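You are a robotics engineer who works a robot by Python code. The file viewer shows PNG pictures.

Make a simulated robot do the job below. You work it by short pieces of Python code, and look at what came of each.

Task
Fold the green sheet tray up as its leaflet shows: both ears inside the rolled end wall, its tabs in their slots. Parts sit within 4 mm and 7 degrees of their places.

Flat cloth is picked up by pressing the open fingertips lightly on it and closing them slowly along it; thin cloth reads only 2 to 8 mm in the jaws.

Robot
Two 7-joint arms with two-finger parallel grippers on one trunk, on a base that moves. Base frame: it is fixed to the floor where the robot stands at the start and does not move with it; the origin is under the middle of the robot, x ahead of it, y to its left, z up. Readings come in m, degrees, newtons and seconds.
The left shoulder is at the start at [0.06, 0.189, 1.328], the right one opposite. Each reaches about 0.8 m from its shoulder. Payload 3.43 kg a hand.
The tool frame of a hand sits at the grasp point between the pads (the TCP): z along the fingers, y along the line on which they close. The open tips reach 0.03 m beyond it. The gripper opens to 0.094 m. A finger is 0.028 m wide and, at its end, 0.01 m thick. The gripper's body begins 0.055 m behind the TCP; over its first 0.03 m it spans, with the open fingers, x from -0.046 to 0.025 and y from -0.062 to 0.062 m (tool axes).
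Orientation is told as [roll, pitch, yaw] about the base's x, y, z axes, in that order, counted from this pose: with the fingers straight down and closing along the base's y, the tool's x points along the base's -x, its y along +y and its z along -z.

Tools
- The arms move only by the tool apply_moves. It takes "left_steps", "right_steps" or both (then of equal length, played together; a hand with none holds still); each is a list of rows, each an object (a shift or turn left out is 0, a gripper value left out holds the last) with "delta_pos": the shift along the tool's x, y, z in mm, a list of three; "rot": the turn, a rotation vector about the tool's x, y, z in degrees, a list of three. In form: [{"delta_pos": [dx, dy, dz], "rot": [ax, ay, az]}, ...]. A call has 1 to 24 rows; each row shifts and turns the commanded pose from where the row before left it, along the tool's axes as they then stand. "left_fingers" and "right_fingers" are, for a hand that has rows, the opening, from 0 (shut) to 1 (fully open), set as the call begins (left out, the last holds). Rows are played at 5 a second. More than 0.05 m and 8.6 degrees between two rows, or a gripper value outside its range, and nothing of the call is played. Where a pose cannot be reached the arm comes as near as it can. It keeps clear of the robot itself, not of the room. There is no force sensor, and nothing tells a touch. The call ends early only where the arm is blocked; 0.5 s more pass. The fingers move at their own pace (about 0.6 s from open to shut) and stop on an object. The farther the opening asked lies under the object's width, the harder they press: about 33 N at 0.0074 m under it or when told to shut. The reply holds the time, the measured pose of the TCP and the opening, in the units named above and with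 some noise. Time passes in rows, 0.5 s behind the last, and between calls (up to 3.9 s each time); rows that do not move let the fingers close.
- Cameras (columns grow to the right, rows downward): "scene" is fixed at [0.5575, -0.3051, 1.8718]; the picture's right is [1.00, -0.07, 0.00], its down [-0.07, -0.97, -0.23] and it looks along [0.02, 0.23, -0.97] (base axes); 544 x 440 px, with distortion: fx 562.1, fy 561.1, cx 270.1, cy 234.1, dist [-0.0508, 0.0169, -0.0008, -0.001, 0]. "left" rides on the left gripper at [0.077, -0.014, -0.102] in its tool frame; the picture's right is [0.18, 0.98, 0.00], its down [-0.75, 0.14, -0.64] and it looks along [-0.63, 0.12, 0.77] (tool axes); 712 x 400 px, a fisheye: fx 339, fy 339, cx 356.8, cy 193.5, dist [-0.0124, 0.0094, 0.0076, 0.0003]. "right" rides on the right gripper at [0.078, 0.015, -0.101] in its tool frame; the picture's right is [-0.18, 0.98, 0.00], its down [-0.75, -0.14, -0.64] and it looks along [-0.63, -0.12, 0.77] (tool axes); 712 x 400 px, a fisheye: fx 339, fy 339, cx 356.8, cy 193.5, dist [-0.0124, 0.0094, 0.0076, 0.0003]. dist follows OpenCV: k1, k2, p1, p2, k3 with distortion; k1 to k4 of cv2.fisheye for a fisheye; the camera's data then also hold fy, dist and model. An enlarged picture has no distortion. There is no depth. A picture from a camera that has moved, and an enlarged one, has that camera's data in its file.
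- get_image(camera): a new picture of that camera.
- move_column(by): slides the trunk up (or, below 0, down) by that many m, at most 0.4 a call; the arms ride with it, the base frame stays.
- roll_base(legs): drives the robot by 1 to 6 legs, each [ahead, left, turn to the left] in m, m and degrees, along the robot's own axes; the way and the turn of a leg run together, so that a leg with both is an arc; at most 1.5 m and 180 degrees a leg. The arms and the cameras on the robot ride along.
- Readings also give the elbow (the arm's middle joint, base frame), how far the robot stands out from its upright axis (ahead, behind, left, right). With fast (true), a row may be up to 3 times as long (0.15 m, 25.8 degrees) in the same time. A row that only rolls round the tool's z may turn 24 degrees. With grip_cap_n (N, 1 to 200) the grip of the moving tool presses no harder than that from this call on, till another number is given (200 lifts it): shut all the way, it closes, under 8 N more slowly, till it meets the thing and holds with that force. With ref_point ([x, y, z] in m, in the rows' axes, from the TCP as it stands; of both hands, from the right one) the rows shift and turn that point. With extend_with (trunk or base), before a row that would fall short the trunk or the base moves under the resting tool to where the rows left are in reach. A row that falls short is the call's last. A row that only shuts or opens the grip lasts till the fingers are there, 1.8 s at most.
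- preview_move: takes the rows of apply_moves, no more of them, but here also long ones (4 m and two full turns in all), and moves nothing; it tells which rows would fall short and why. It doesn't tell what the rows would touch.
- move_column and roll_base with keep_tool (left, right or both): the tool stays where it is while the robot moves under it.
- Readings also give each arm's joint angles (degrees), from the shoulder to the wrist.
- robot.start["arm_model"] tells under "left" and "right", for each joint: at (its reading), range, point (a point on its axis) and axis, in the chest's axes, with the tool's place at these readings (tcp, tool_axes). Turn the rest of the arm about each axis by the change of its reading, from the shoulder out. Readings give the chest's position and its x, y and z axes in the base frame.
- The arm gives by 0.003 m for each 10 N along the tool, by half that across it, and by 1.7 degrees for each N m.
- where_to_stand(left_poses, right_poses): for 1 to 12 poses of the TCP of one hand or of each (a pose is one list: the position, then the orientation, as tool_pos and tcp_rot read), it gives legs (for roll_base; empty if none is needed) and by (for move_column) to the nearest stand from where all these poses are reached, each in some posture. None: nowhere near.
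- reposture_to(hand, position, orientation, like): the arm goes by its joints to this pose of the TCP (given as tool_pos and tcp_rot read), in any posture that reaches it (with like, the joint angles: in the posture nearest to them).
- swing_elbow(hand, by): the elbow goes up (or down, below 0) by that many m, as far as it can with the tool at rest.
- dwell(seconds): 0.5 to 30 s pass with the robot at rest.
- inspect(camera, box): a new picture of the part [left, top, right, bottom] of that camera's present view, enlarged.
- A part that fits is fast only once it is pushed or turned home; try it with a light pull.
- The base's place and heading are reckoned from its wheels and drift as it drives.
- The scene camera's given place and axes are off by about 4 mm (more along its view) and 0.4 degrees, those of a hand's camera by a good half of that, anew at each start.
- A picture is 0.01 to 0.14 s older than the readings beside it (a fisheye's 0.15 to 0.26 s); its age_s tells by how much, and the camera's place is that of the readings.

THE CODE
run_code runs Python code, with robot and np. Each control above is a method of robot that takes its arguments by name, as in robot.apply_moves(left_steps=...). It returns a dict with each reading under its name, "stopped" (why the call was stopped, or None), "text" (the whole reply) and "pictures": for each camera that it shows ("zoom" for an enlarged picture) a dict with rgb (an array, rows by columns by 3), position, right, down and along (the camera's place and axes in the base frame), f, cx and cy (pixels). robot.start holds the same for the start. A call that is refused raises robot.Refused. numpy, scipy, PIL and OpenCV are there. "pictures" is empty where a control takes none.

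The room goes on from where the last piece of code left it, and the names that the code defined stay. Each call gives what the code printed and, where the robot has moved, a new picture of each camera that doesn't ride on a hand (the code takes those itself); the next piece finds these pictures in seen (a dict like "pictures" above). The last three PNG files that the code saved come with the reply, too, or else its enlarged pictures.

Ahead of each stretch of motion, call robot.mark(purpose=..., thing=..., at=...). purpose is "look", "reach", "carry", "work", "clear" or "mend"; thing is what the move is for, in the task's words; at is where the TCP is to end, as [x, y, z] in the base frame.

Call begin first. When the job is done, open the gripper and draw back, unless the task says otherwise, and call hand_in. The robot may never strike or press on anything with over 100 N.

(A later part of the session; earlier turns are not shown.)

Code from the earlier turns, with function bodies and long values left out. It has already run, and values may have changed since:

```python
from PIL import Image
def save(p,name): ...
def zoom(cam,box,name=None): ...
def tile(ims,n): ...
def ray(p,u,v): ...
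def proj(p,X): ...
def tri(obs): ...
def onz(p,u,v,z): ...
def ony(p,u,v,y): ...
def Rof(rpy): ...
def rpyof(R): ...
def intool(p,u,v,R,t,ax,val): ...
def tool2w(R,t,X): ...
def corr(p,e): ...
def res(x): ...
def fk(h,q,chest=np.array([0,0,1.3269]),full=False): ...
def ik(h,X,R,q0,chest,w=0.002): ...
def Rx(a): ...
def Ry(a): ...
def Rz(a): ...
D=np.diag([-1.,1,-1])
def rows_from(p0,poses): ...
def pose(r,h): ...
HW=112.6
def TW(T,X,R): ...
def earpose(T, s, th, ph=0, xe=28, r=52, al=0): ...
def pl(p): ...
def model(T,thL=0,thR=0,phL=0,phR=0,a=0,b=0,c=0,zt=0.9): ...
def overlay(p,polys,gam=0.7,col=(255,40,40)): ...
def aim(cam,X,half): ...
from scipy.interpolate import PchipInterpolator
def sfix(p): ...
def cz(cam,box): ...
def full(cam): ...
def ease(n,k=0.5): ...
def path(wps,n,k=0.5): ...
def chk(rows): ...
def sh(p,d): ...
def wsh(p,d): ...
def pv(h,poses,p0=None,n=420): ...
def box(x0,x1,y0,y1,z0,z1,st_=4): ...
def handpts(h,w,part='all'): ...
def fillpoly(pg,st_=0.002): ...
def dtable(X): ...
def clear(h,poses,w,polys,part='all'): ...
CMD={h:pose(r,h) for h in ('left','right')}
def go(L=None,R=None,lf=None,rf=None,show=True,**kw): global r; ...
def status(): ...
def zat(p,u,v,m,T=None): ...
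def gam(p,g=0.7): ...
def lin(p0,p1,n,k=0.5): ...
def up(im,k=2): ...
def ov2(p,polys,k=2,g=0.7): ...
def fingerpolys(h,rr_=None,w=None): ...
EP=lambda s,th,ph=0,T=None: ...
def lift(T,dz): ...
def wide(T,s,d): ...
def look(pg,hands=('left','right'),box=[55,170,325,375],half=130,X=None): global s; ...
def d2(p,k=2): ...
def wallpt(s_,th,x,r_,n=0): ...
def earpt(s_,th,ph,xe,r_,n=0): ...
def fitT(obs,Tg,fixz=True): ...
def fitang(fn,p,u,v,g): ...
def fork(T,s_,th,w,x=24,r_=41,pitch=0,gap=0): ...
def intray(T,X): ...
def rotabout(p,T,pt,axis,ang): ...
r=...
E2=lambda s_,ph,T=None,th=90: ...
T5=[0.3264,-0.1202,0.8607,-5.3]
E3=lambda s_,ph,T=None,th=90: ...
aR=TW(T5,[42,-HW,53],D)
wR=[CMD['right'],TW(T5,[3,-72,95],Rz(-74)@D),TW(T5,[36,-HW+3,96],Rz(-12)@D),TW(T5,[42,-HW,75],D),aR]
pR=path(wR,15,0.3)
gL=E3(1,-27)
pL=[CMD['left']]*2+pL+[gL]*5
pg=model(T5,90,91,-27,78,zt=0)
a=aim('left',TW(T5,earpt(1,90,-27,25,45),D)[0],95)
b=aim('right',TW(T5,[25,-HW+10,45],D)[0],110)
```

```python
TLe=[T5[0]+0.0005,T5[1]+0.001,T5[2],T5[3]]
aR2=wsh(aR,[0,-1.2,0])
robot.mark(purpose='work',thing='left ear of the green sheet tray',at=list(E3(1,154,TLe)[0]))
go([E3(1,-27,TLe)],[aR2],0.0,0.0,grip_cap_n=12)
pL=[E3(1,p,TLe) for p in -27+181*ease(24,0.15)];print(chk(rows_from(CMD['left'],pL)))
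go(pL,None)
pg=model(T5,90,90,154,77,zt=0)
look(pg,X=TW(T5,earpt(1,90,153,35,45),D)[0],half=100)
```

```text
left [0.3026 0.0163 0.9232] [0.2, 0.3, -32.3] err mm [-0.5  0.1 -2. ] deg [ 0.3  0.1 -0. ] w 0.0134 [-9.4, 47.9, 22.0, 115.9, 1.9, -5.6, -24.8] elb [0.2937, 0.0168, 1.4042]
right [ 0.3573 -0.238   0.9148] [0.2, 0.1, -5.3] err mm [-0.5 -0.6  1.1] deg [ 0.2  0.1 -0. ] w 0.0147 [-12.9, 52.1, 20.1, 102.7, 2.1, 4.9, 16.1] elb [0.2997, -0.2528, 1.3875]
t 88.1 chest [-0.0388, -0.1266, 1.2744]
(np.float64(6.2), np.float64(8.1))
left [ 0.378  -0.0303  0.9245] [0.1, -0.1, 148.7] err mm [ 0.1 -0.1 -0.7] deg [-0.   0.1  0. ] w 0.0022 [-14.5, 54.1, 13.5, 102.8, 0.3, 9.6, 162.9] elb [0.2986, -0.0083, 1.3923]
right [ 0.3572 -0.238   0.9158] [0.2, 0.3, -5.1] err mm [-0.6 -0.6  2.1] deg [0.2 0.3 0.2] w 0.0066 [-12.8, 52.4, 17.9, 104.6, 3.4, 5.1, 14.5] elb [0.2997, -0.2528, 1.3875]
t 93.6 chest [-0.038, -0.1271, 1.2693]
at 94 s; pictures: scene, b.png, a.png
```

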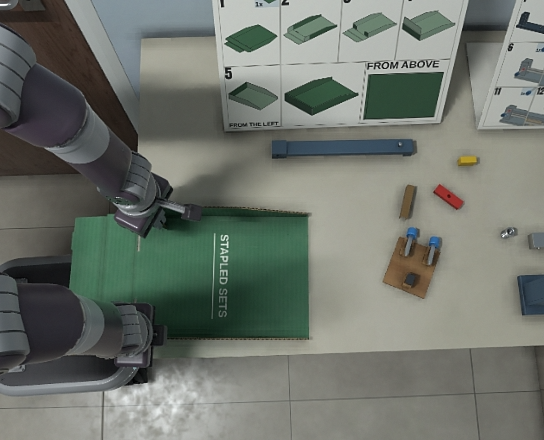

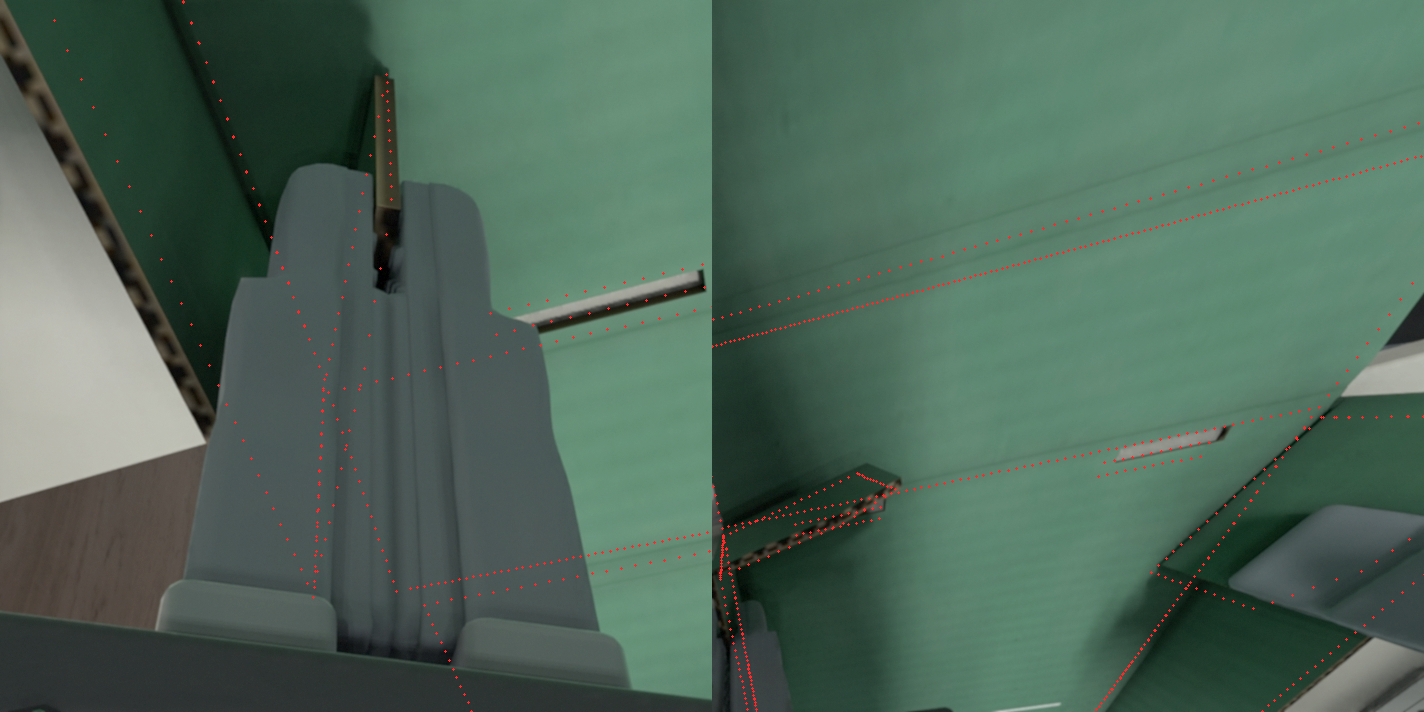

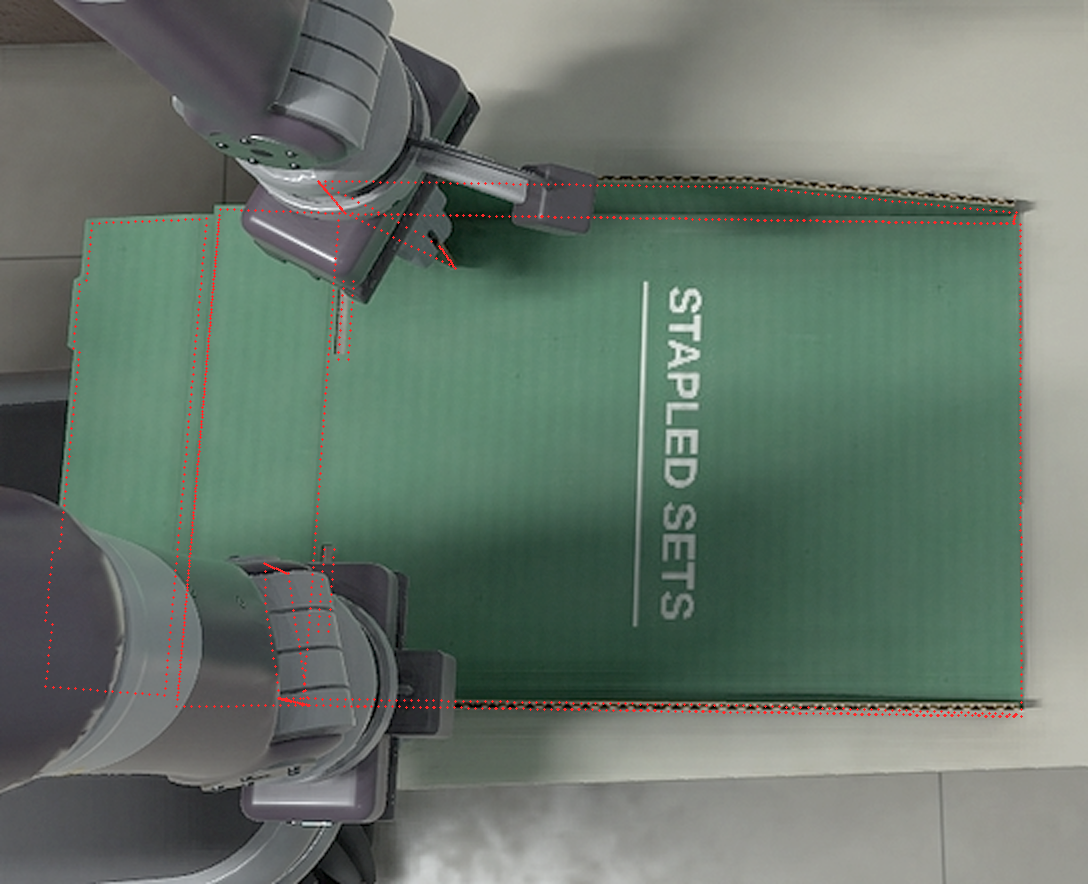

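```python
robot.mark(purpose='work',thing='left ear of the green sheet tray',at=list(E3(1,83,TLe)[0]))
go([E3(1,p,TLe) for p in (149,142,134,126)],None,show=False)
go([E3(1,p,TLe) for p in (118,110,102,94,87,83)],None,lf=0.3)
pg=model(T5,90,90,80,77,zt=0)
a=aim('left',TW(T5,earpt(1,90,80,30,40),D)[0],100);b=aim('right',TW(T5,[0,0,20],D)[0],150)
Image.fromarray(tile([overlay(a,pg),overlay(b,pg)],2)).save('b.png');look(pg,hands=())
```

```text
left [ 0.3307 -0.0512  0.9254] [0.2, -0.1, 77.7] err mm [-0.2 -0.9  0.2] deg [0.1 0.2 0. ] w 0.0279 [-20.1, 49.7, 18.5, 108.9, -1.8, 3.0, 99.5] elb [0.283, -0.0347, 1.4015]
right [ 0.3572 -0.2384  0.9159] [0.0, 0.2, -5.3] err mm [-0.6 -1.   2.2] deg [0.  0.2 0. ] w 0.0066 [-12.8, 52.4, 17.9, 104.6, 2.8, 5.1, 15.3] elb [0.2997, -0.2528, 1.3875]
t 96.5 chest [-0.0383, -0.1272, 1.2693]
at 96 s; pictures: scene, b.png, a.png
```

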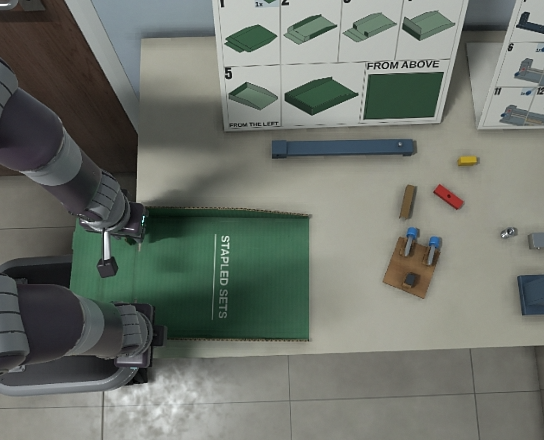

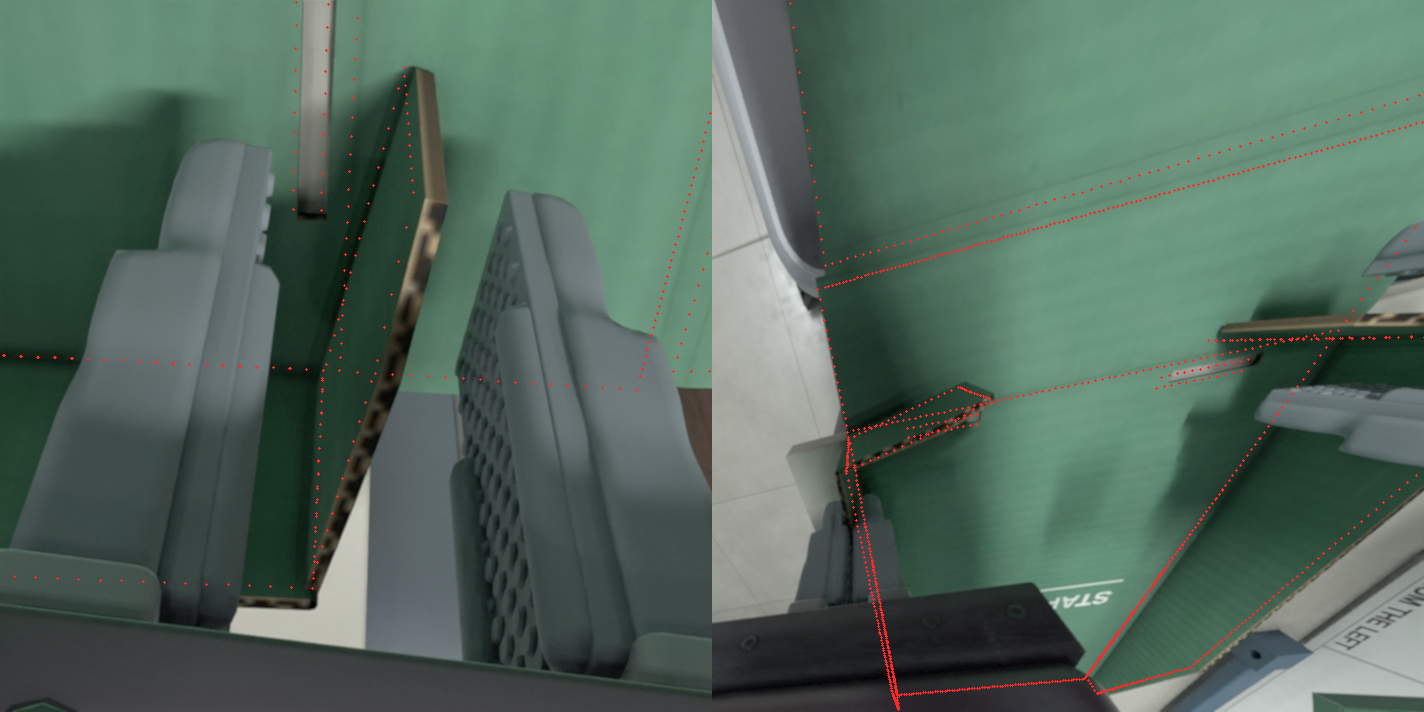

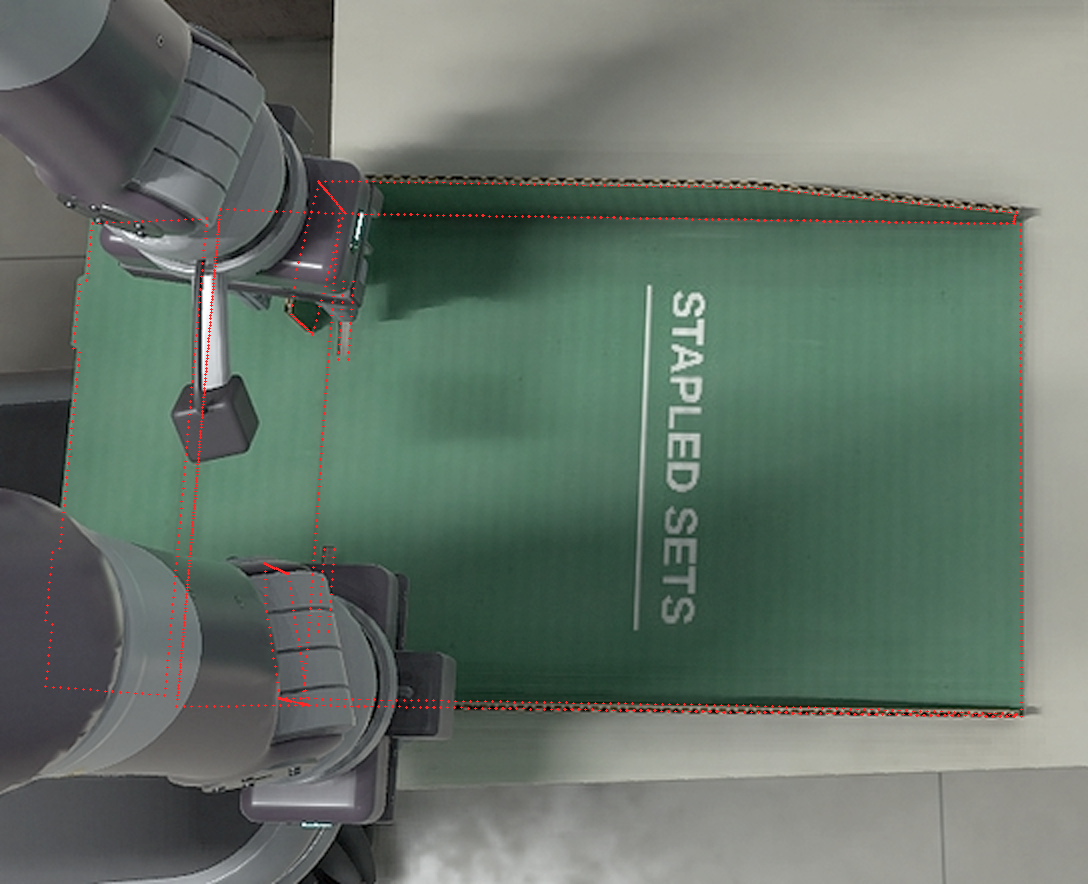

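```python
T6=[0.3258,-0.1193,0.8607,-5.05]
def flapframe(th,b,c):
    dv=lambda a:np.array([-np.cos(np.radians(a)),0,np.sin(np.radians(a))])
    o=55.5*dv(th)+5.8*dv(th+b);psi=th+b+c
    return o,dv(psi),-dv(psi+90)   # hinge 2, along, outer normal
def front(w): return np.vstack([box(-14,14,w/2,w/2+11,8,30,1.5),box(-14,14,w/2-1.7,w/2+17.5,-55,9,1.5)])
def pushpose(T,th,b,c,tau,beta,d,y,w=50,gap=0):
    o,e,n=flapframe(th,b,c);R=Ry(-beta)@Rx(tau)@Rz(-90)@D
    F=front(w)@R.T;ref=R@np.array([0,w/2+5.5,30])
    X=o+d*e+np.array([0,y,0])-ref
    G=F+X-o;m=(np.abs(G[:,1])<108)&(G@e>0)&(G@e<53)
    X=X+n*(1.4+gap-(G[m]@n).min())
    G=F+X-o;k=np.argmin(np.where(m,G@n,1e9))
    return TW(T,X,R),(G[k]@e,G[k][1])
KF=np.array([[0,0,0,88,70,24,-75],[30,10,8,70,58,24,-72],[60,17,13,45,40,22,-66],[90,19,15,22,27,24,-60],[91,35,27,8,22,30,-55],[91,50,40,0,18,43,-52],[91,65,46,0,12,44,-52],[91,80,54,0,5,45,-52],[91,85,64,0,0,46,-52]],float)
kf=PchipInterpolator(np.arange(len(KF)),KF)
for u in np.arange(0,8.01,0.5):
    p,c=pushpose(T6,*kf(u));X=intray(T6,p[0]);Rt=Rz(T6[3]).T@p[1]
    print(u,kf(u)[:3].round(0),'TCP',X,'contact d,y',np.round(c),'front in',(X+Rt@[0,25,30]).round(0)[[0,2]],'rear in',(X+Rt@[0,-25,30]).round(0)[[0,2]])
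start=pushpose(T6,*KF[0],gap=10)[0]
out=wsh(start,Rz(T6[3])@[0,-48,0])
wR=[CMD['right'],TW(T6,[38,-120,92],D),TW(T6,[-45,-150,92],Rx(12)@D),TW(T6,[-75,-165,35],Rx(55)@Rz(-10)@D),out,start]
hold=TW(T6,[165,-10,31.4],Rz(90)@D)
wL=[CMD['left'],TW(T6,[5,66,95],Rz(83)@D),TW(T6,[90,35,92],Rz(87)@D),wsh(hold,[0,0,20]),wsh(hold,[0,0,3])]
pR=path(wR,24,0.3);pL=path(wL,18,0.4);pL+= [pL[-1]]*6
print(chk(rows_from(CMD['right'],pR)),chk(rows_from(CMD['left'],pL)))
pg=model(T6,90,90,78,77,zt=0)
print(clear('right',pR,50,pg));print(clear('left',pL,60,pg))
print(robot.preview_move(left_steps=rows_from(CMD['left'],pL),right_steps=rows_from(CMD['right'],pR))['text'])
seqR=wR[1:]+[pushpose(T6,*kf(u))[0] for u in np.arange(0,8.01,0.5)]
seqL=wL[1:]+[hold]*(len(seqR)-4)
print(robot.preview_move(left_steps=rows_from(CMD['left'],seqL),right_steps=rows_from(CMD['right'],seqR))['text'])
```

```text
0.0 [0. 0. 0.] TCP [ -96.7 -105.   -46.2] contact d,y [  34. -108.] front in [-87. -23.] rear in [-104.  -70.]
0.5 [15.  5.  4.] TCP [-104.4 -103.3  -11.2] contact d,y [  44. -107.] front in [-89.   9.] rear in [-110.  -36.]
1.0 [30. 10.  8.] TCP [-104.3 -100.2   19.1] contact d,y [ 22. -97.] front in [-82.  35.] rear in [-109.   -8.]
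1.5 [45. 14. 11.] TCP [-93.6 -94.7  49.1] contact d,y [ 28. -94.] front in [-65.  58.] rear in [-98.  20.]
2.0 [60. 17. 13.] TCP [-78.  -87.2  72.4] contact d,y [ 18. -76.] front in [-45.  72.] rear in [-84.  40.]
2.5 [79. 18. 14.] TCP [-51.9 -79.1  90. ] contact d,y [ 22. -75.] front in [-17.  82.] rear in [-59.  55.]
3.0 [90. 19. 15.] TCP [-31.7 -71.2  96.7] contact d,y [ 26. -73.] front in [ 3. 83.] rear in [-41.  61.]
3.5 [91. 26. 20.] TCP [-21.9 -64.6  97.7] contact d,y [ 30. -71.] front in [13. 81.] rear in [-33.  61.]
4.0 [91. 35. 27.] TCP [-10.  -59.2  93.3] contact d,y [ 35. -69.] front in [24. 75.] rear in [-22.  56.]
4.5 [91. 43. 34.] TCP [  1.9 -54.5  88.1] contact d,y [ 32. -67.] front in [36. 69.] rear in [-11.  51.]
5.0 [91. 50. 40.] TCP [ 10.2 -52.   80.7] contact d,y [ 38. -43.] front in [43. 60.] rear in [-4. 44.]
5.5 [91. 58. 43.] TCP [ 12.1 -52.   74.5] contact d,y [ 39. -66.] front in [44. 52.] rear in [-4. 39.]
6.0 [91. 65. 46.] TCP [ 12.7 -52.   68.5] contact d,y [ 39. -40.] front in [43. 44.] rear in [-6. 34.]
6.5 [91. 73. 50.] TCP [ 11.7 -52.   61.5] contact d,y [ 40. -63.] front in [41. 35.] rear in [-9. 28.]
7.0 [91. 80. 54.] TCP [  9.5 -52.   55.8] contact d,y [ 41. -54.] front in [37. 28.] rear in [-13.  24.]
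7.5 [91. 83. 59.] TCP [  7.1 -52.   52. ] contact d,y [ 42. -63.] front in [33. 23.] rear in [-17.  21.]
8.0 [91. 85. 64.] TCP [  4.6 -52.   49.1] contact d,y [ 43. -43.] front in [30. 19.] rear in [-20.  19.]
(np.float64(32.5), np.float64(6.6)) (np.float64(18.9), np.float64(0.8))
[[21. 19. 12. 11. 30. 40. 46. 49. 51. 53. 53. 50. 44. 39. 32. 23. 18. 16. 19. 22. 24. 22. 18. 11.]
 [49. 63. 62. 62. 70. 75. 76. 75. 74. 73. 72. 71. 73. 75. 74. 74. 73. 74. 75. 76. 75. 72. 57. 45.]]
[[23. 23. 23. 18. 12. 12. 22. 40. 56. 61. 57. 52. 45. 38. 30. 23. 14.  4.  4.  4.  4.  4.  4.  4.]
 [47. 59. 66. 66. 65. 65. 65. 64. 63. 61. 58. 52. 46. 38. 31. 23. 15.  5.  5.  5.  5.  5.  5.  5.]]
right hand would fall short: row 16, 17, 18, 19, 20, 21, 23, 24 (row 16: joint 6 at its end (1 is at the shoulder); short by 0.005 m and 2.0 degrees; another posture of the arm reaches the last pose; with extend_with the robot looks for a place from which the rows are in reach)
right hand would fall short: row 4, 5, 6, 7, 8, 9, 10, 11, 12, 13, 14, 15, 16, 17, 18, 19 (row 4: joint 6 at its end (1 is at the shoulder); short by 0.072 m and 28.0 degrees; no clear posture reaches the last pose from here; it does with the base 0.1 m ahead and 0.0 to the left; it does with the tool turned by [1.0, 15.0, 0.0] degrees about the base axes; with extend_with the robot looks for a place from which the rows are in reach)
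at 96 s; pictures: scene
```

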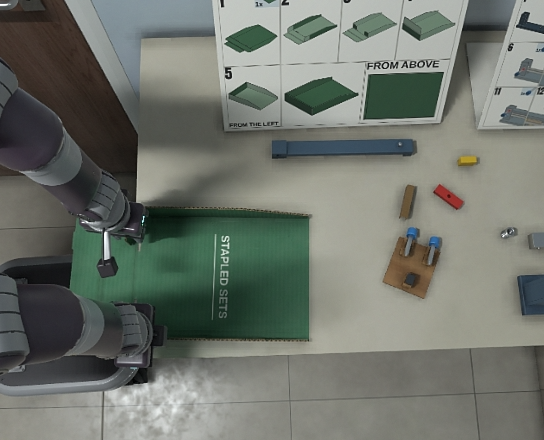

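```python
def both(seqL,seqR):
    n=max(len(seqL),len(seqR));seqL=list(seqL)+[seqL[-1]]*(n-len(seqL));seqR=list(seqR)+[seqR[-1]]*(n-len(seqR))
    return robot.preview_move(left_steps=rows_from(CMD['left'],seqL),right_steps=rows_from(CMD['right'],seqR))['text'][:260]
KF[0,3]=82;KF[1,3]=66;kf=PchipInterpolator(np.arange(len(KF)),KF)
start=pushpose(T6,*KF[0],gap=10)[0];out=wsh(start,Rz(T6[3])@[0,-48,0])
sweep=[pushpose(T6,*kf(u))[0] for u in np.arange(0,8.01,0.5)]
cands={}
for nm,mids in {
 'a':[TW(T6,[-70,-160,70],D)],
 'b':[TW(T6,[-60,-150,85],Ry(-12)@D),TW(T6,[-85,-165,25],Rx(40)@Ry(-15)@D)],
 'c':[TW(T6,[-80,-160,45],D),TW(T6,[-88,-165,5],Rx(40)@Ry(-8)@D)],
 'd':[TW(T6,[-30,-150,90],D),TW(T6,[-85,-165,40],Ry(-5)@D)]}.items():
    w=[CMD['right'],TW(T6,[38,-120,94],D)]+mids+[out,start];cands[nm]=w
    pR=path(w,24,0.2);print(nm,chk(rows_from(CMD['right'],pR)),clear('right',pR,50,pg).min(1),both(pL,pR))
    print('   seq',both(wL[1:]+[hold],w[1:]+sweep))
```

```text
a (np.float64(39.8), np.float64(8.6)) [ 5. 55.] every row is in reach
   seq right hand would fall short: row 10, 11, 12, 13, 14, 15, 16, 17, 18, 19, 20, 21 (row 10: the arm would meet the robot's body; short by 0.029 m and 12.0 degrees; no clear posture reaches the last pose from here; it does with the base 0.1 m ahead and 0.0 to the 
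b (np.float64(40.1), np.float64(7.7)) [ 9. 55.] right hand would fall short: row 5, 6, 7, 8, 9, 10, 11, 12, 13, 14, 15, 16, 17, 18 (row 5: joint 3 at its end (1 is at the shoulder); short by 0.013 m and 2.0 degrees; another posture of the arm reaches the last pose; with extend_with the robot looks for a pla
   seq right hand would fall short: row 11, 12, 13, 14, 15, 16, 17, 18, 19, 20, 21, 22 (row 11: the arm would meet the robot's body; short by 0.027 m and 12.0 degrees; no clear posture reaches the last pose from here; it does with the base 0.1 m ahead and 0.0 to the 
c (np.float64(41.9), np.float64(8.1)) [ 2. 48.] every row is in reach
   seq right hand would fall short: row 11, 12, 13, 14, 15, 16, 17, 18, 19, 20, 21, 22 (row 11: the arm would meet the robot's body; short by 0.027 m and 12.0 degrees; no clear posture reaches the last pose from here; it does with the base 0.1 m ahead and 0.0 to the 
d (np.float64(36.9), np.float64(9.0)) [ 9. 55.] every row is in reach
   seq right hand would fall short: row 11, 12, 13, 14, 15, 16, 17, 18, 19, 20, 21, 22 (row 11: the arm would meet the robot's body; short by 0.027 m and 12.0 degrees; no clear posture reaches the last pose from here; it does with the base 0.1 m ahead and 0.0 to the
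at 96 s; pictures: scene
```

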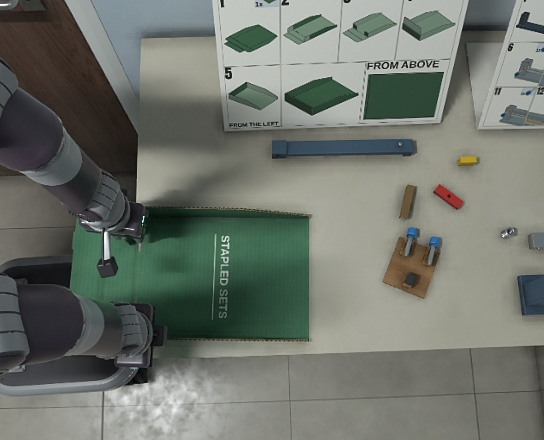

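```python
def moveT(T,pivot,dx,dy,dyaw):
    o=np.array(T[:3]);o2=pivot+Rz(dyaw)@(o-pivot)+[dx,dy,0];return [o2[0],o2[1],T[2],T[3]+dyaw]
T7=moveT(T6,CMD['right'][0],0.045,0.0,3.0);print(T7)
gR7=(CMD['right'][0]+[0.045,0,0],Rz(3)@CMD['right'][1])
def plan(T,KF):
    kf=PchipInterpolator(np.arange(len(KF)),KF)
    start=pushpose(T,*KF[0],gap=10)[0];out=wsh(start,Rz(T[3])@[0,-48,0])
    sweep=[pushpose(T,*kf(u))[0] for u in np.arange(0,8.01,0.5)]
    return start,out,sweep
hold=TW(T7,[160,-5,31.4],Rz(90)@D)
wL=[CMD['left'],wsh(CMD['left'],[0,0,35]),hold]
for KFv in ([[82,70],[66,58],[45,40],[22,27],[8,22],[0,18]],[[82,70],[70,52],[52,30],[28,20],[10,18],[0,18]]):
    K=KF.copy();K[:6,3:5]=KFv
    start,out,sweep=plan(T7,K)
    for mids in ([TW(T7,[-95,-165,60],D)],[TW(T7,[-110,-165,40],D)]):
        w=[gR7,TW(T7,[38,-120,94],D)]+mids+[out,start]
        print(both(wL[1:],w+sweep))
```

```text
[np.float64(0.36466310119266615), np.float64(-0.12113762106284658), 0.8607, -2.05]
right hand would fall short: row 20, 21, 22 (row 20: the arm can't take that pose from this posture; short by 0.004 m and 2.0 degrees; another posture of the arm reaches the last pose; with extend_with the robot looks for a place from which the rows are in rea
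right hand would fall short: row 20, 21, 22 (row 20: the arm can't take that pose from this posture; short by 0.004 m and 2.0 degrees; another posture of the arm reaches the last pose; with extend_with the robot looks for a place from which the rows are in rea
right hand would fall short: row 20, 21, 22 (row 20: the arm can't take that pose from this posture; short by 0.004 m and 2.0 degrees; another posture of the arm reaches the last pose; with extend_with the robot looks for a place from which the rows are in rea
right hand would fall short: row 20, 21, 22 (row 20: the arm can't take that pose from this posture; short by 0.004 m and 2.0 degrees; another posture of the arm reaches the last pose; with extend_with the robot looks for a place from which the rows are in rea
at 96 s; pictures: scene
```

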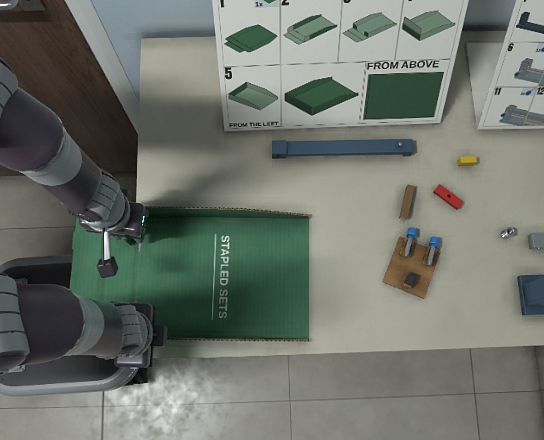

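```python
for taus,betas,yy in (([26,12,8,5.3,2.2,0],[27,22,18,12,5,0],-52),([26,12,7,4.5,2,0],[27,22,18,12,5,0],-66),([26,14,10,7,3,0],[27,22,18,12,5,0],-60),([26,14,8,4,0,0],[27,22,18,10,0,0],-62)):
    K=KF.copy();K[3:,3]=taus;K[3:,4]=betas;K[4:,6]=yy;K[3,6]=min(-60,yy)
    start,out,sweep=plan(T7,K)
    w=[gR7,TW(T7,[38,-120,94],D),TW(T7,[-100,-165,55],D),out,start]
    print(taus,yy,both(wL[1:],w+sweep))
```

```text
[26, 12, 8, 5.3, 2.2, 0] -52 every row is in reach
[26, 12, 7, 4.5, 2, 0] -66 every row is in reach
[26, 14, 10, 7, 3, 0] -60 right hand would fall short: row 21, 22 (row 21: the arm can't take that pose from this posture; short by 0.004 m and 3.0 degrees; another posture of the arm reaches the last pose; with extend_with the robot looks for a place from which the rows are in reach)
[26, 14, 8, 4, 0, 0] -62 every row is in reach
at 96 s; pictures: scene
```

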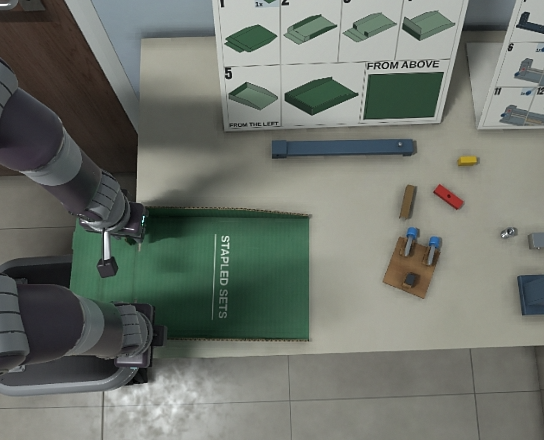

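```python
KF[3:,3]=[26,12,7,4.5,2,0];KF[3:,4]=[27,22,18,12,5,0];KF[3:,6]=-66;kf=PchipInterpolator(np.arange(len(KF)),KF)
wL=[CMD['left'],wsh(CMD['left'],[6,-2,33]),TW(T7,[95,25,92],Rz(87)@D),wsh(hold,[0,0,22]),wsh(hold,[0,0,4])]
pL=path(wL,12,0.4)
pR=[CMD['right']]*3+lin(CMD['right'],gR7,6,0.8)+[gR7]*3
print(chk(rows_from(CMD['left'],pL)),[intray(T6,p[0]) for p in pL[:5]])
robot.mark(purpose='carry',thing='green sheet tray',at=list(gR7[0]))
go(pL,pR)
pg=model(T7,90,90,78,77,zt=0)
look(pg,X=TW(T7,[0,0,20],D)[0],half=150,box=[80,170,350,375])
```

```text
(np.float64(32.6), np.float64(1.9)) [array([ 0.8, 68.8, 84.3]), array([ 5.4, 67.6, 97.5]), array([16.6, 64.8, 97.3]), array([37.7, 59.2, 96.8]), array([66.3, 51.4, 95.8])]
left [ 0.5242 -0.1324  0.8944] [0.1, -0.2, 88.1] err mm [-0.2 -0.5 -1.7] deg [0.2 0.1 0.2] w 0.0279 [-21.1, 86.1, -2.6, 50.6, -0.3, 45.8, 109.5] elb [0.3189, -0.0572, 1.2651]
right [ 0.4022 -0.2355  0.9158] [0.3, 0.0, -2.2] err mm [-0.6  1.9  2.1] deg [ 0.3 -0.   0.1] w 0.0066 [-11.5, 56.6, 14.1, 96.2, 1.2, 13.0, 12.6] elb [0.3059, -0.2544, 1.3779]
t 99.4 chest [-0.0379, -0.1275, 1.2693]
at 99 s; pictures: scene, b.png, a.png
```

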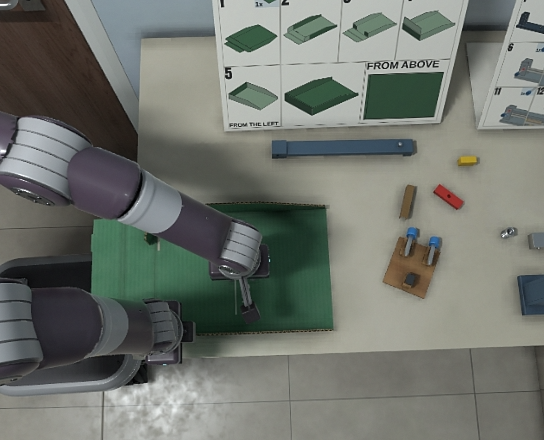

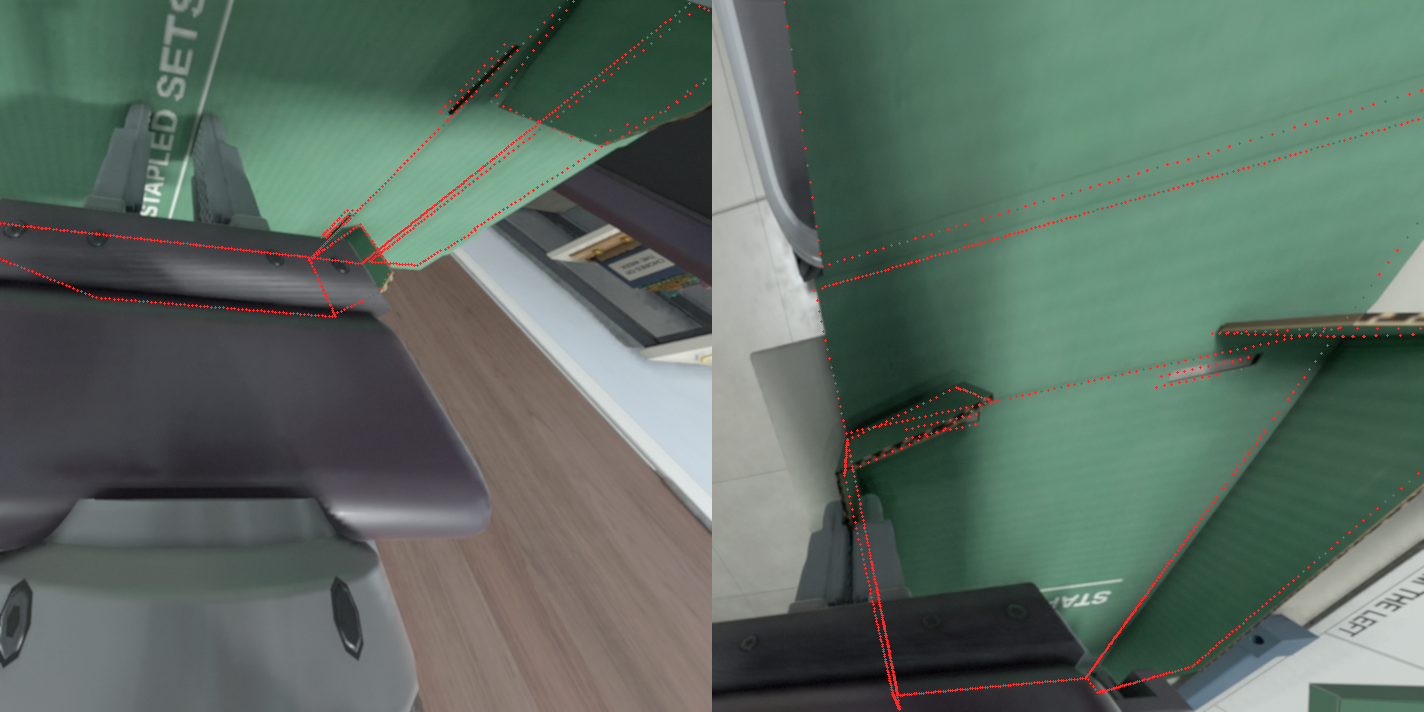

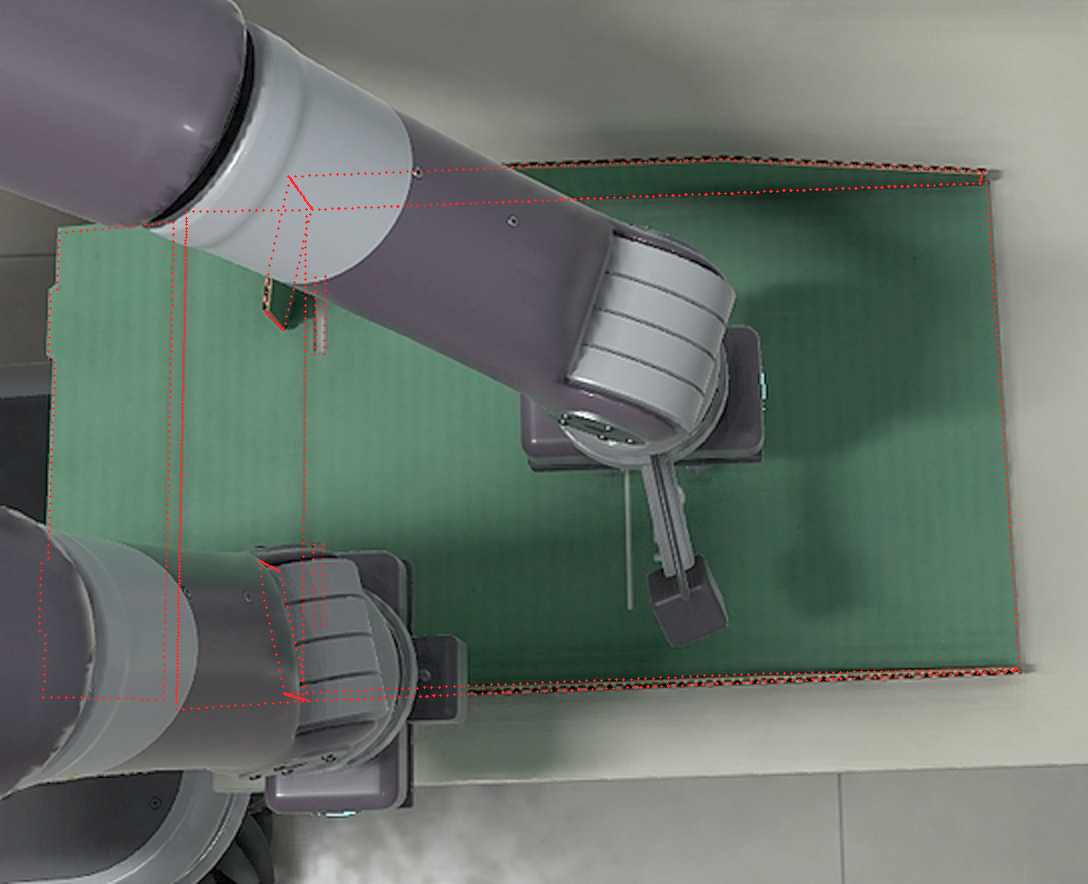

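```python
T7=[0.3645,-0.1210,0.8607,-2.0]
start,out,sweep=plan(T7,KF)
press=wsh(hold,[0,0,-4])
pL=[CMD['left']]*3+lin(CMD['left'],press,3);pL+=[press]*18
best=None
for mids in ([TW(T7,[15,-150,93],D),TW(T7,[-100,-172,55],D)],[TW(T7,[15,-150,93],D),TW(T7,[-105,-175,40],D)],[TW(T7,[10,-155,93],D),TW(T7,[-95,-175,60],Ry(-4)@D)]):
    w=[CMD['right'],TW(T7,[40,-116,90],D)]+mids+[out,start]
    pR=path(w,24,0.15);c=clear('right',pR,50,pg);t=both(pL,pR)
    print(chk(rows_from(CMD['right'],pR)),t);print(c)
```

```text
(np.float64(41.7), np.float64(8.9)) every row is in reach
[[22. 11.  9. 19. 47. 41. 35. 29. 25. 22. 20. 19. 18. 18. 19. 20. 21. 23. 24. 25. 25. 24. 19. 11.]
 [57. 63. 63. 57. 47. 54. 54. 51. 49. 48. 47. 46. 44. 42. 40. 38. 37. 36. 35. 34. 34. 34. 34. 17.]]
(np.float64(42.3), np.float64(9.0)) every row is in reach
[[22. 10.  9. 20. 42. 35. 32. 30. 28. 25. 23. 23. 24. 25. 26. 25. 25. 26. 26. 26. 26. 24. 19. 11.]
 [57. 63. 63. 54. 40. 49. 55. 54. 54. 53. 51. 49. 47. 45. 43. 41. 39. 38. 37. 36. 35. 34. 34. 17.]]
(np.float64(41.4), np.float64(8.9)) every row is in reach
[[22. 12. 11. 19. 51. 46. 40. 34. 29. 25. 22. 20. 19. 19. 19. 20. 22. 23. 25. 25. 25. 24. 19. 11.]
 [57. 63. 64. 59. 49. 53. 50. 47. 45. 43. 43. 42. 42. 41. 39. 37. 36. 35. 35. 34. 34. 34. 34. 17.]]
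at 99 s; pictures: scene
```

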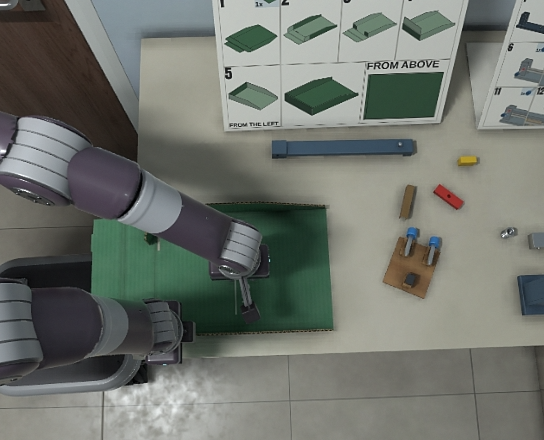

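```python
robot.mark(purpose='work',thing='floor of the green sheet tray',at=list(press[0]))
go([CMD['left']]*2+lin(CMD['left'],press,2),[CMD['right']]*4,lf=1.0,rf=50/94,grip_cap_n=200)
w=[CMD['right'],TW(T7,[40,-117,92],D),TW(T7,[15,-152,94],D),TW(T7,[-103,-174,48],D),out,start]
pR=path(w,24,0.0);print(chk(rows_from(CMD['right'],pR)),clear('right',pR,50,pg).min(1))
robot.mark(purpose='reach',thing='end flap of the green sheet tray',at=list(start[0]))
go(None,pR)
look(pg,X=TW(T7,[-60,-80,0],D)[0],half=130,box=[80,170,350,375])
```

```text
left [ 0.5245 -0.1322  0.8926] [0.1, -0.1, 88.1] err mm [ 0.1 -0.3  4.5] deg [0.1 0.1 0.2] w 0.0938 [-21.1, 87.5, -3.1, 48.8, -0.2, 46.8, 109.3] elb [0.319, -0.0528, 1.2592]
right [ 0.4038 -0.2382  0.9146] [0.1, 0.2, -2.2] err mm [ 1.  -0.8  0.9] deg [0.1 0.2 0.1] w 0.05 [-11.5, 57.2, 13.9, 95.5, 0.4, 13.6, 13.3] elb [0.308, -0.2546, 1.3752]
t 101.5 chest [-0.0404, -0.1273, 1.2708]
(np.float64(41.9), np.float64(8.4)) [10. 17.]
STOPPED time: 106.7
left_tool_pos: [0.5259, -0.1327, 0.8927]
left_tcp_rot: [0.1, -0.3, 88.1]
left_gripper_width: 0.0938
left_joint angles: [-21.1, 89.5, -5.8, 49.4, -0.4, 46.8, 109.5]
left_elbow: [0.3164, -0.0524, 1.2582]
right_tool_pos: [0.261, -0.2702, 0.8035]
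right_tcp_rot: [87.0, 19.8, -10.4]
right_gripper_width: 0.05
right_joint angles: [36.8, 119.8, -0.6, 68.4, -117.0, -83.7, 102.9]
right_elbow: [0.2284, -0.4712, 1.0893]
right joints allow a turn about the tool's z of: [10.0, -280.0]
trunk travel left (down, up): [-0.847, 0.143]
robot x, y, heading: [-0.0407, -0.1268, -0.4]
stands out: [0.63, 0.255, 0.272, 0.419]
chest position: [-0.0374, -0.129, 1.2754]
chest axes: [[1.0, -0.0005, -0.0021], [0.0005, 1.0, 0.0016], [0.0021, -0.0016, 1.0]]
stopped in row 24 (right hand): the arm was blocked (arm near the robot's body); the commanded pose is now the measured one
left [ 0.5259 -0.1327  0.8927] [0.1, -0.3, 88.1] err mm [ 1.5 -0.8  4.6] deg [0.3 0.1 0.2] w 0.0938 [-21.1, 89.5, -5.8, 49.4, -0.4, 46.8, 109.5] elb [0.3164, -0.0524, 1.2582]
right [ 0.261  -0.2702  0.8035] [87.0, 19.8, -10.4] err mm [ -0.3 -48.   -0.9] deg [-0.1  0.   0.1] w 0.05 [36.8, 119.8, -0.6, 68.4, -117.0, -83.7, 102.9] elb [0.2284, -0.4712, 1.0893]
t 106.7 chest [-0.0374, -0.129, 1.2754]
at 107 s; pictures: scene, b.png, a.png
```

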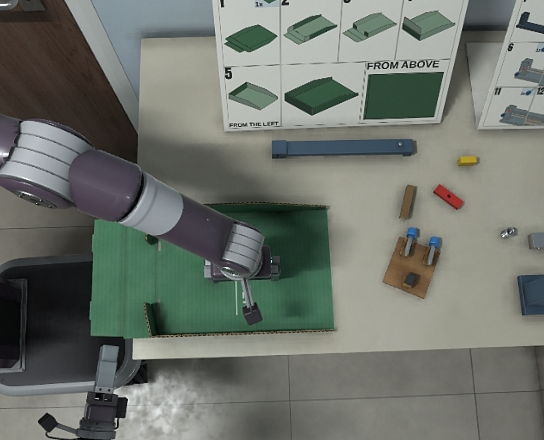

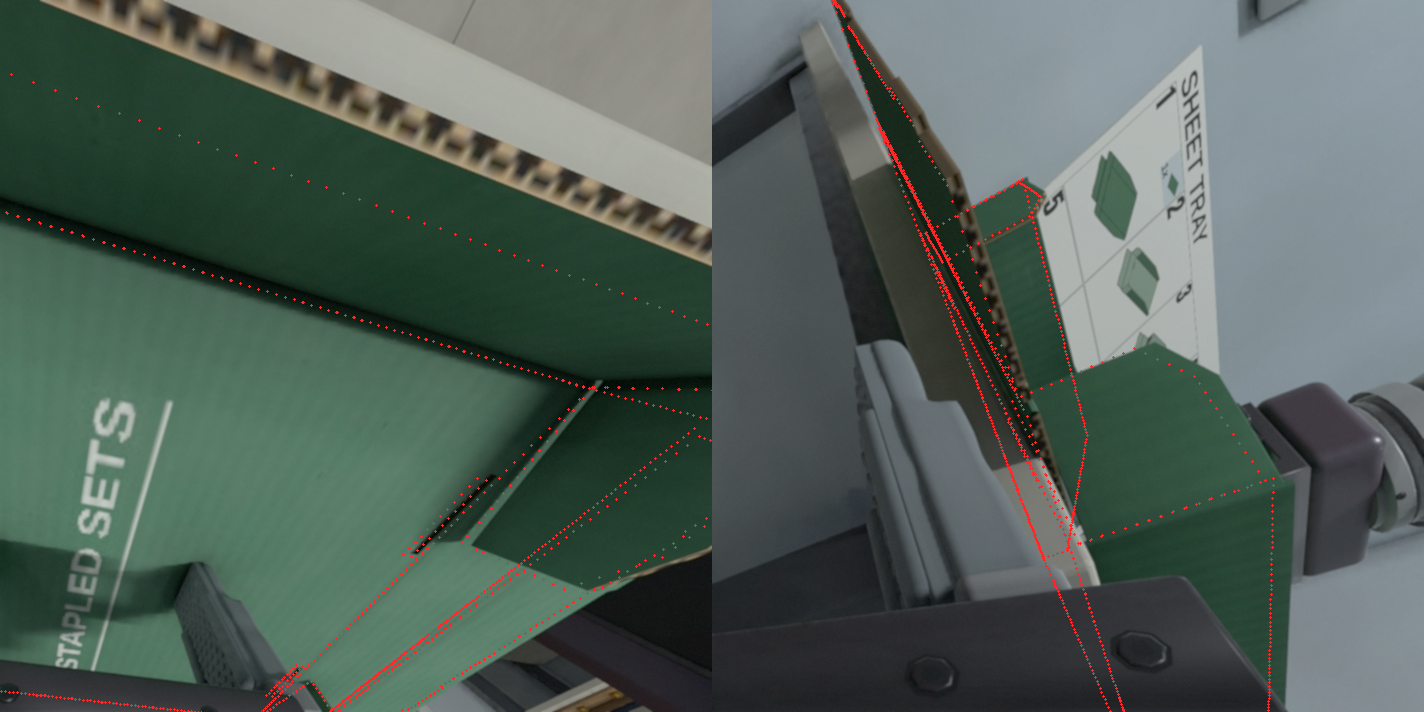

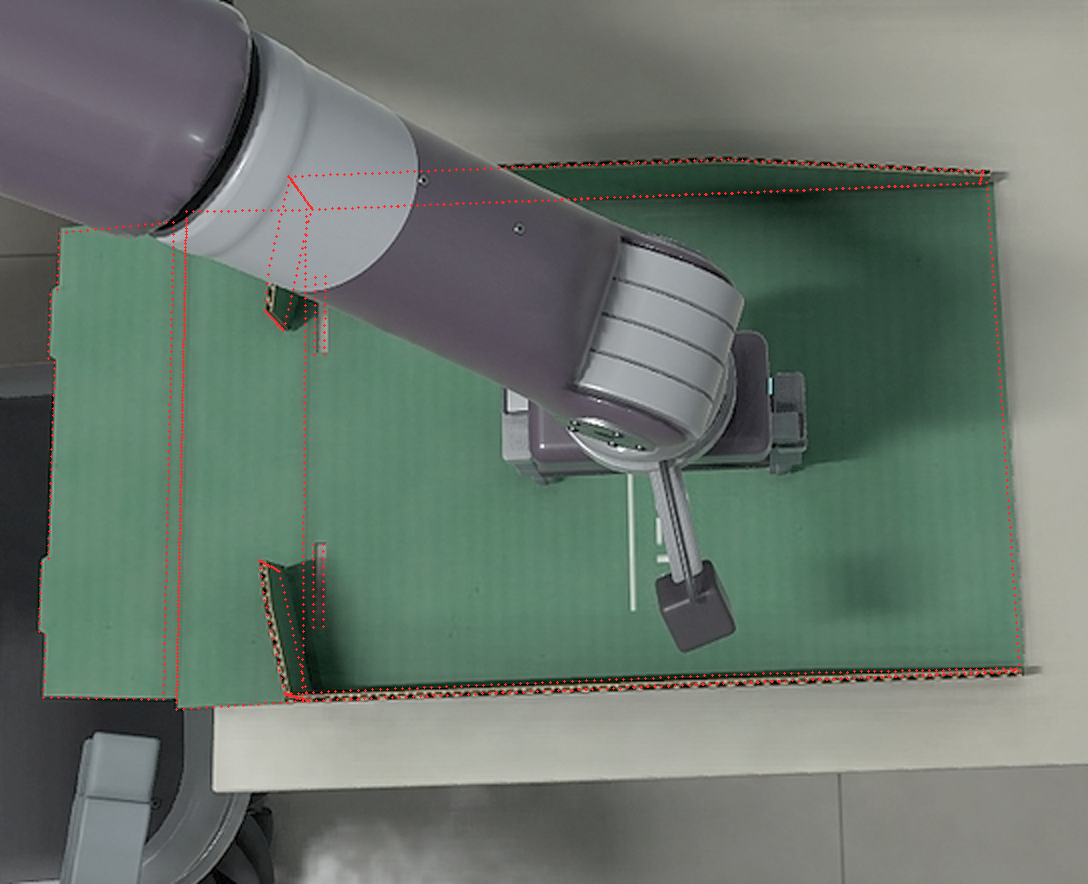

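```python
CMD={h:pose(r,h) for h in ('left','right')}
T7=[0.3653,-0.1210,0.8607,-2.0]
KF[0,6]=-87;KF[1,6]=-83;KF[2,6]=-75;KF[3,6]=-68;KF[0,3]=78;KF[1,3]=64
kf=PchipInterpolator(np.arange(len(KF)),KF)
PP=lambda u,w=50,gap=0: pushpose(T7,*kf(u),w=w,gap=gap)[0]
s0=PP(0,16,3)
pre=wsh(s0,Rz(T7[3])@[0,-22,-3])
pA=path([CMD['right'],pre,s0],4,0.2)
pB=[PP(u,16) for u in np.linspace(0,2,13)[1:]]
pC=[PP(u,50) for u in np.linspace(2.35,3,5)]
for p in [CMD['right']]+pA+pB[::3]+pB[-1:]+pC: print(intray(T7,p[0]))
print(chk(rows_from(CMD['right'],pA+pB+pC)));print(clear('right',pA,16,pg));print(clear('right',pB+pC,30,pg)[1])
press=wsh(CMD['left'],[0,0,-4.5])
print(both([press],pA+pB+pC))
print(both([press],pA[-1:]+[PP(u,16) for u in (0.5,1,1.5,2)]+[PP(u) for u in np.arange(2.5,8.01,0.5)]))
```

```text
[ -99.  -152.7  -57.2]
[ -97.1 -147.9  -45. ]
[ -95.9 -139.7  -36.2]
[ -95.6 -128.8  -33.5]
[ -95.8 -116.3  -32.6]
[ -99.1 -115.7  -18.1]
[-100.5 -112.7   16.2]
[ -93.6 -108.2   45.2]
[ -77.6 -101.3   70.4]
[-65.  -96.2  83.3]
[-60.6 -90.7  85.3]
[-51.2 -88.   89.8]
[-42.4 -85.5  92.9]
[-35.6 -83.1  94.9]
[-31.9 -81.2  96.3]
(np.float64(14.9), np.float64(8.7))
[[26. 16. 12.  4.]
 [35. 33. 33. 32.]]
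[33. 35. 38. 40. 43. 47. 47. 47. 48. 49. 50. 52. 52. 53. 53. 55. 56.]
every row is in reach
every row is in reach
at 107 s; pictures: scene
```

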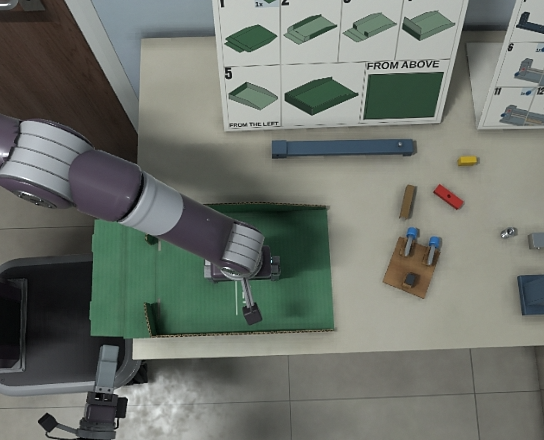

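```python
pB=[PP(u,16) for u in np.linspace(0,2,13)[1:]]
seq=pA+pB;print(chk(rows_from(CMD['right'],seq)))
pL=lin(CMD['left'],press,3);pL+=[press]*(len(seq)-3)
robot.mark(purpose='work',thing='end wall of the green sheet tray',at=list(seq[-1][0]))
go(pL,seq,rf=16/94)
pg=model(T7,89,89,82,82,60,17,13,zt=0)
def look2(pg,XR=None,hr=130):
    a=aim('left',TW(T7,[10,-60,40],D)[0],110);b=aim('right',CMD['right'][0] if XR is None else XR,hr)
    Image.fromarray(tile([overlay(a,pg),overlay(b,pg)],2)).save('b.png')
    s=cz('scene',[80,190,250,350]);Image.fromarray(ov2(s,pg,2)).save('a.png')
    return a,b,s
a,b,s=look2(pg)
```

```text
(np.float64(14.9), np.float64(4.6))
left [ 0.5258 -0.1324  0.8925] [0.1, -0.2, 88.0] err mm [-0.1  0.3  4.3] deg [-0.1  0.  -0.1] w 0.0938 [-21.1, 90.1, -6.0, 48.7, -0.2, 47.2, 109.3] elb [0.3174, -0.0543, 1.2557]
right [ 0.2956 -0.2135  0.9448] [49.7, 32.9, -59.7] err mm [-1.4  1.4  0.8] deg [ 0.   0.2 -0.3] w 0.0159 [12.4, 71.8, 15.5, 128.5, -53.3, -75.3, 96.2] elb [0.325, -0.3841, 1.2966]
t 110.3 chest [-0.0386, -0.1269, 1.2746]
at 110 s; pictures: scene, b.png, a.png
```

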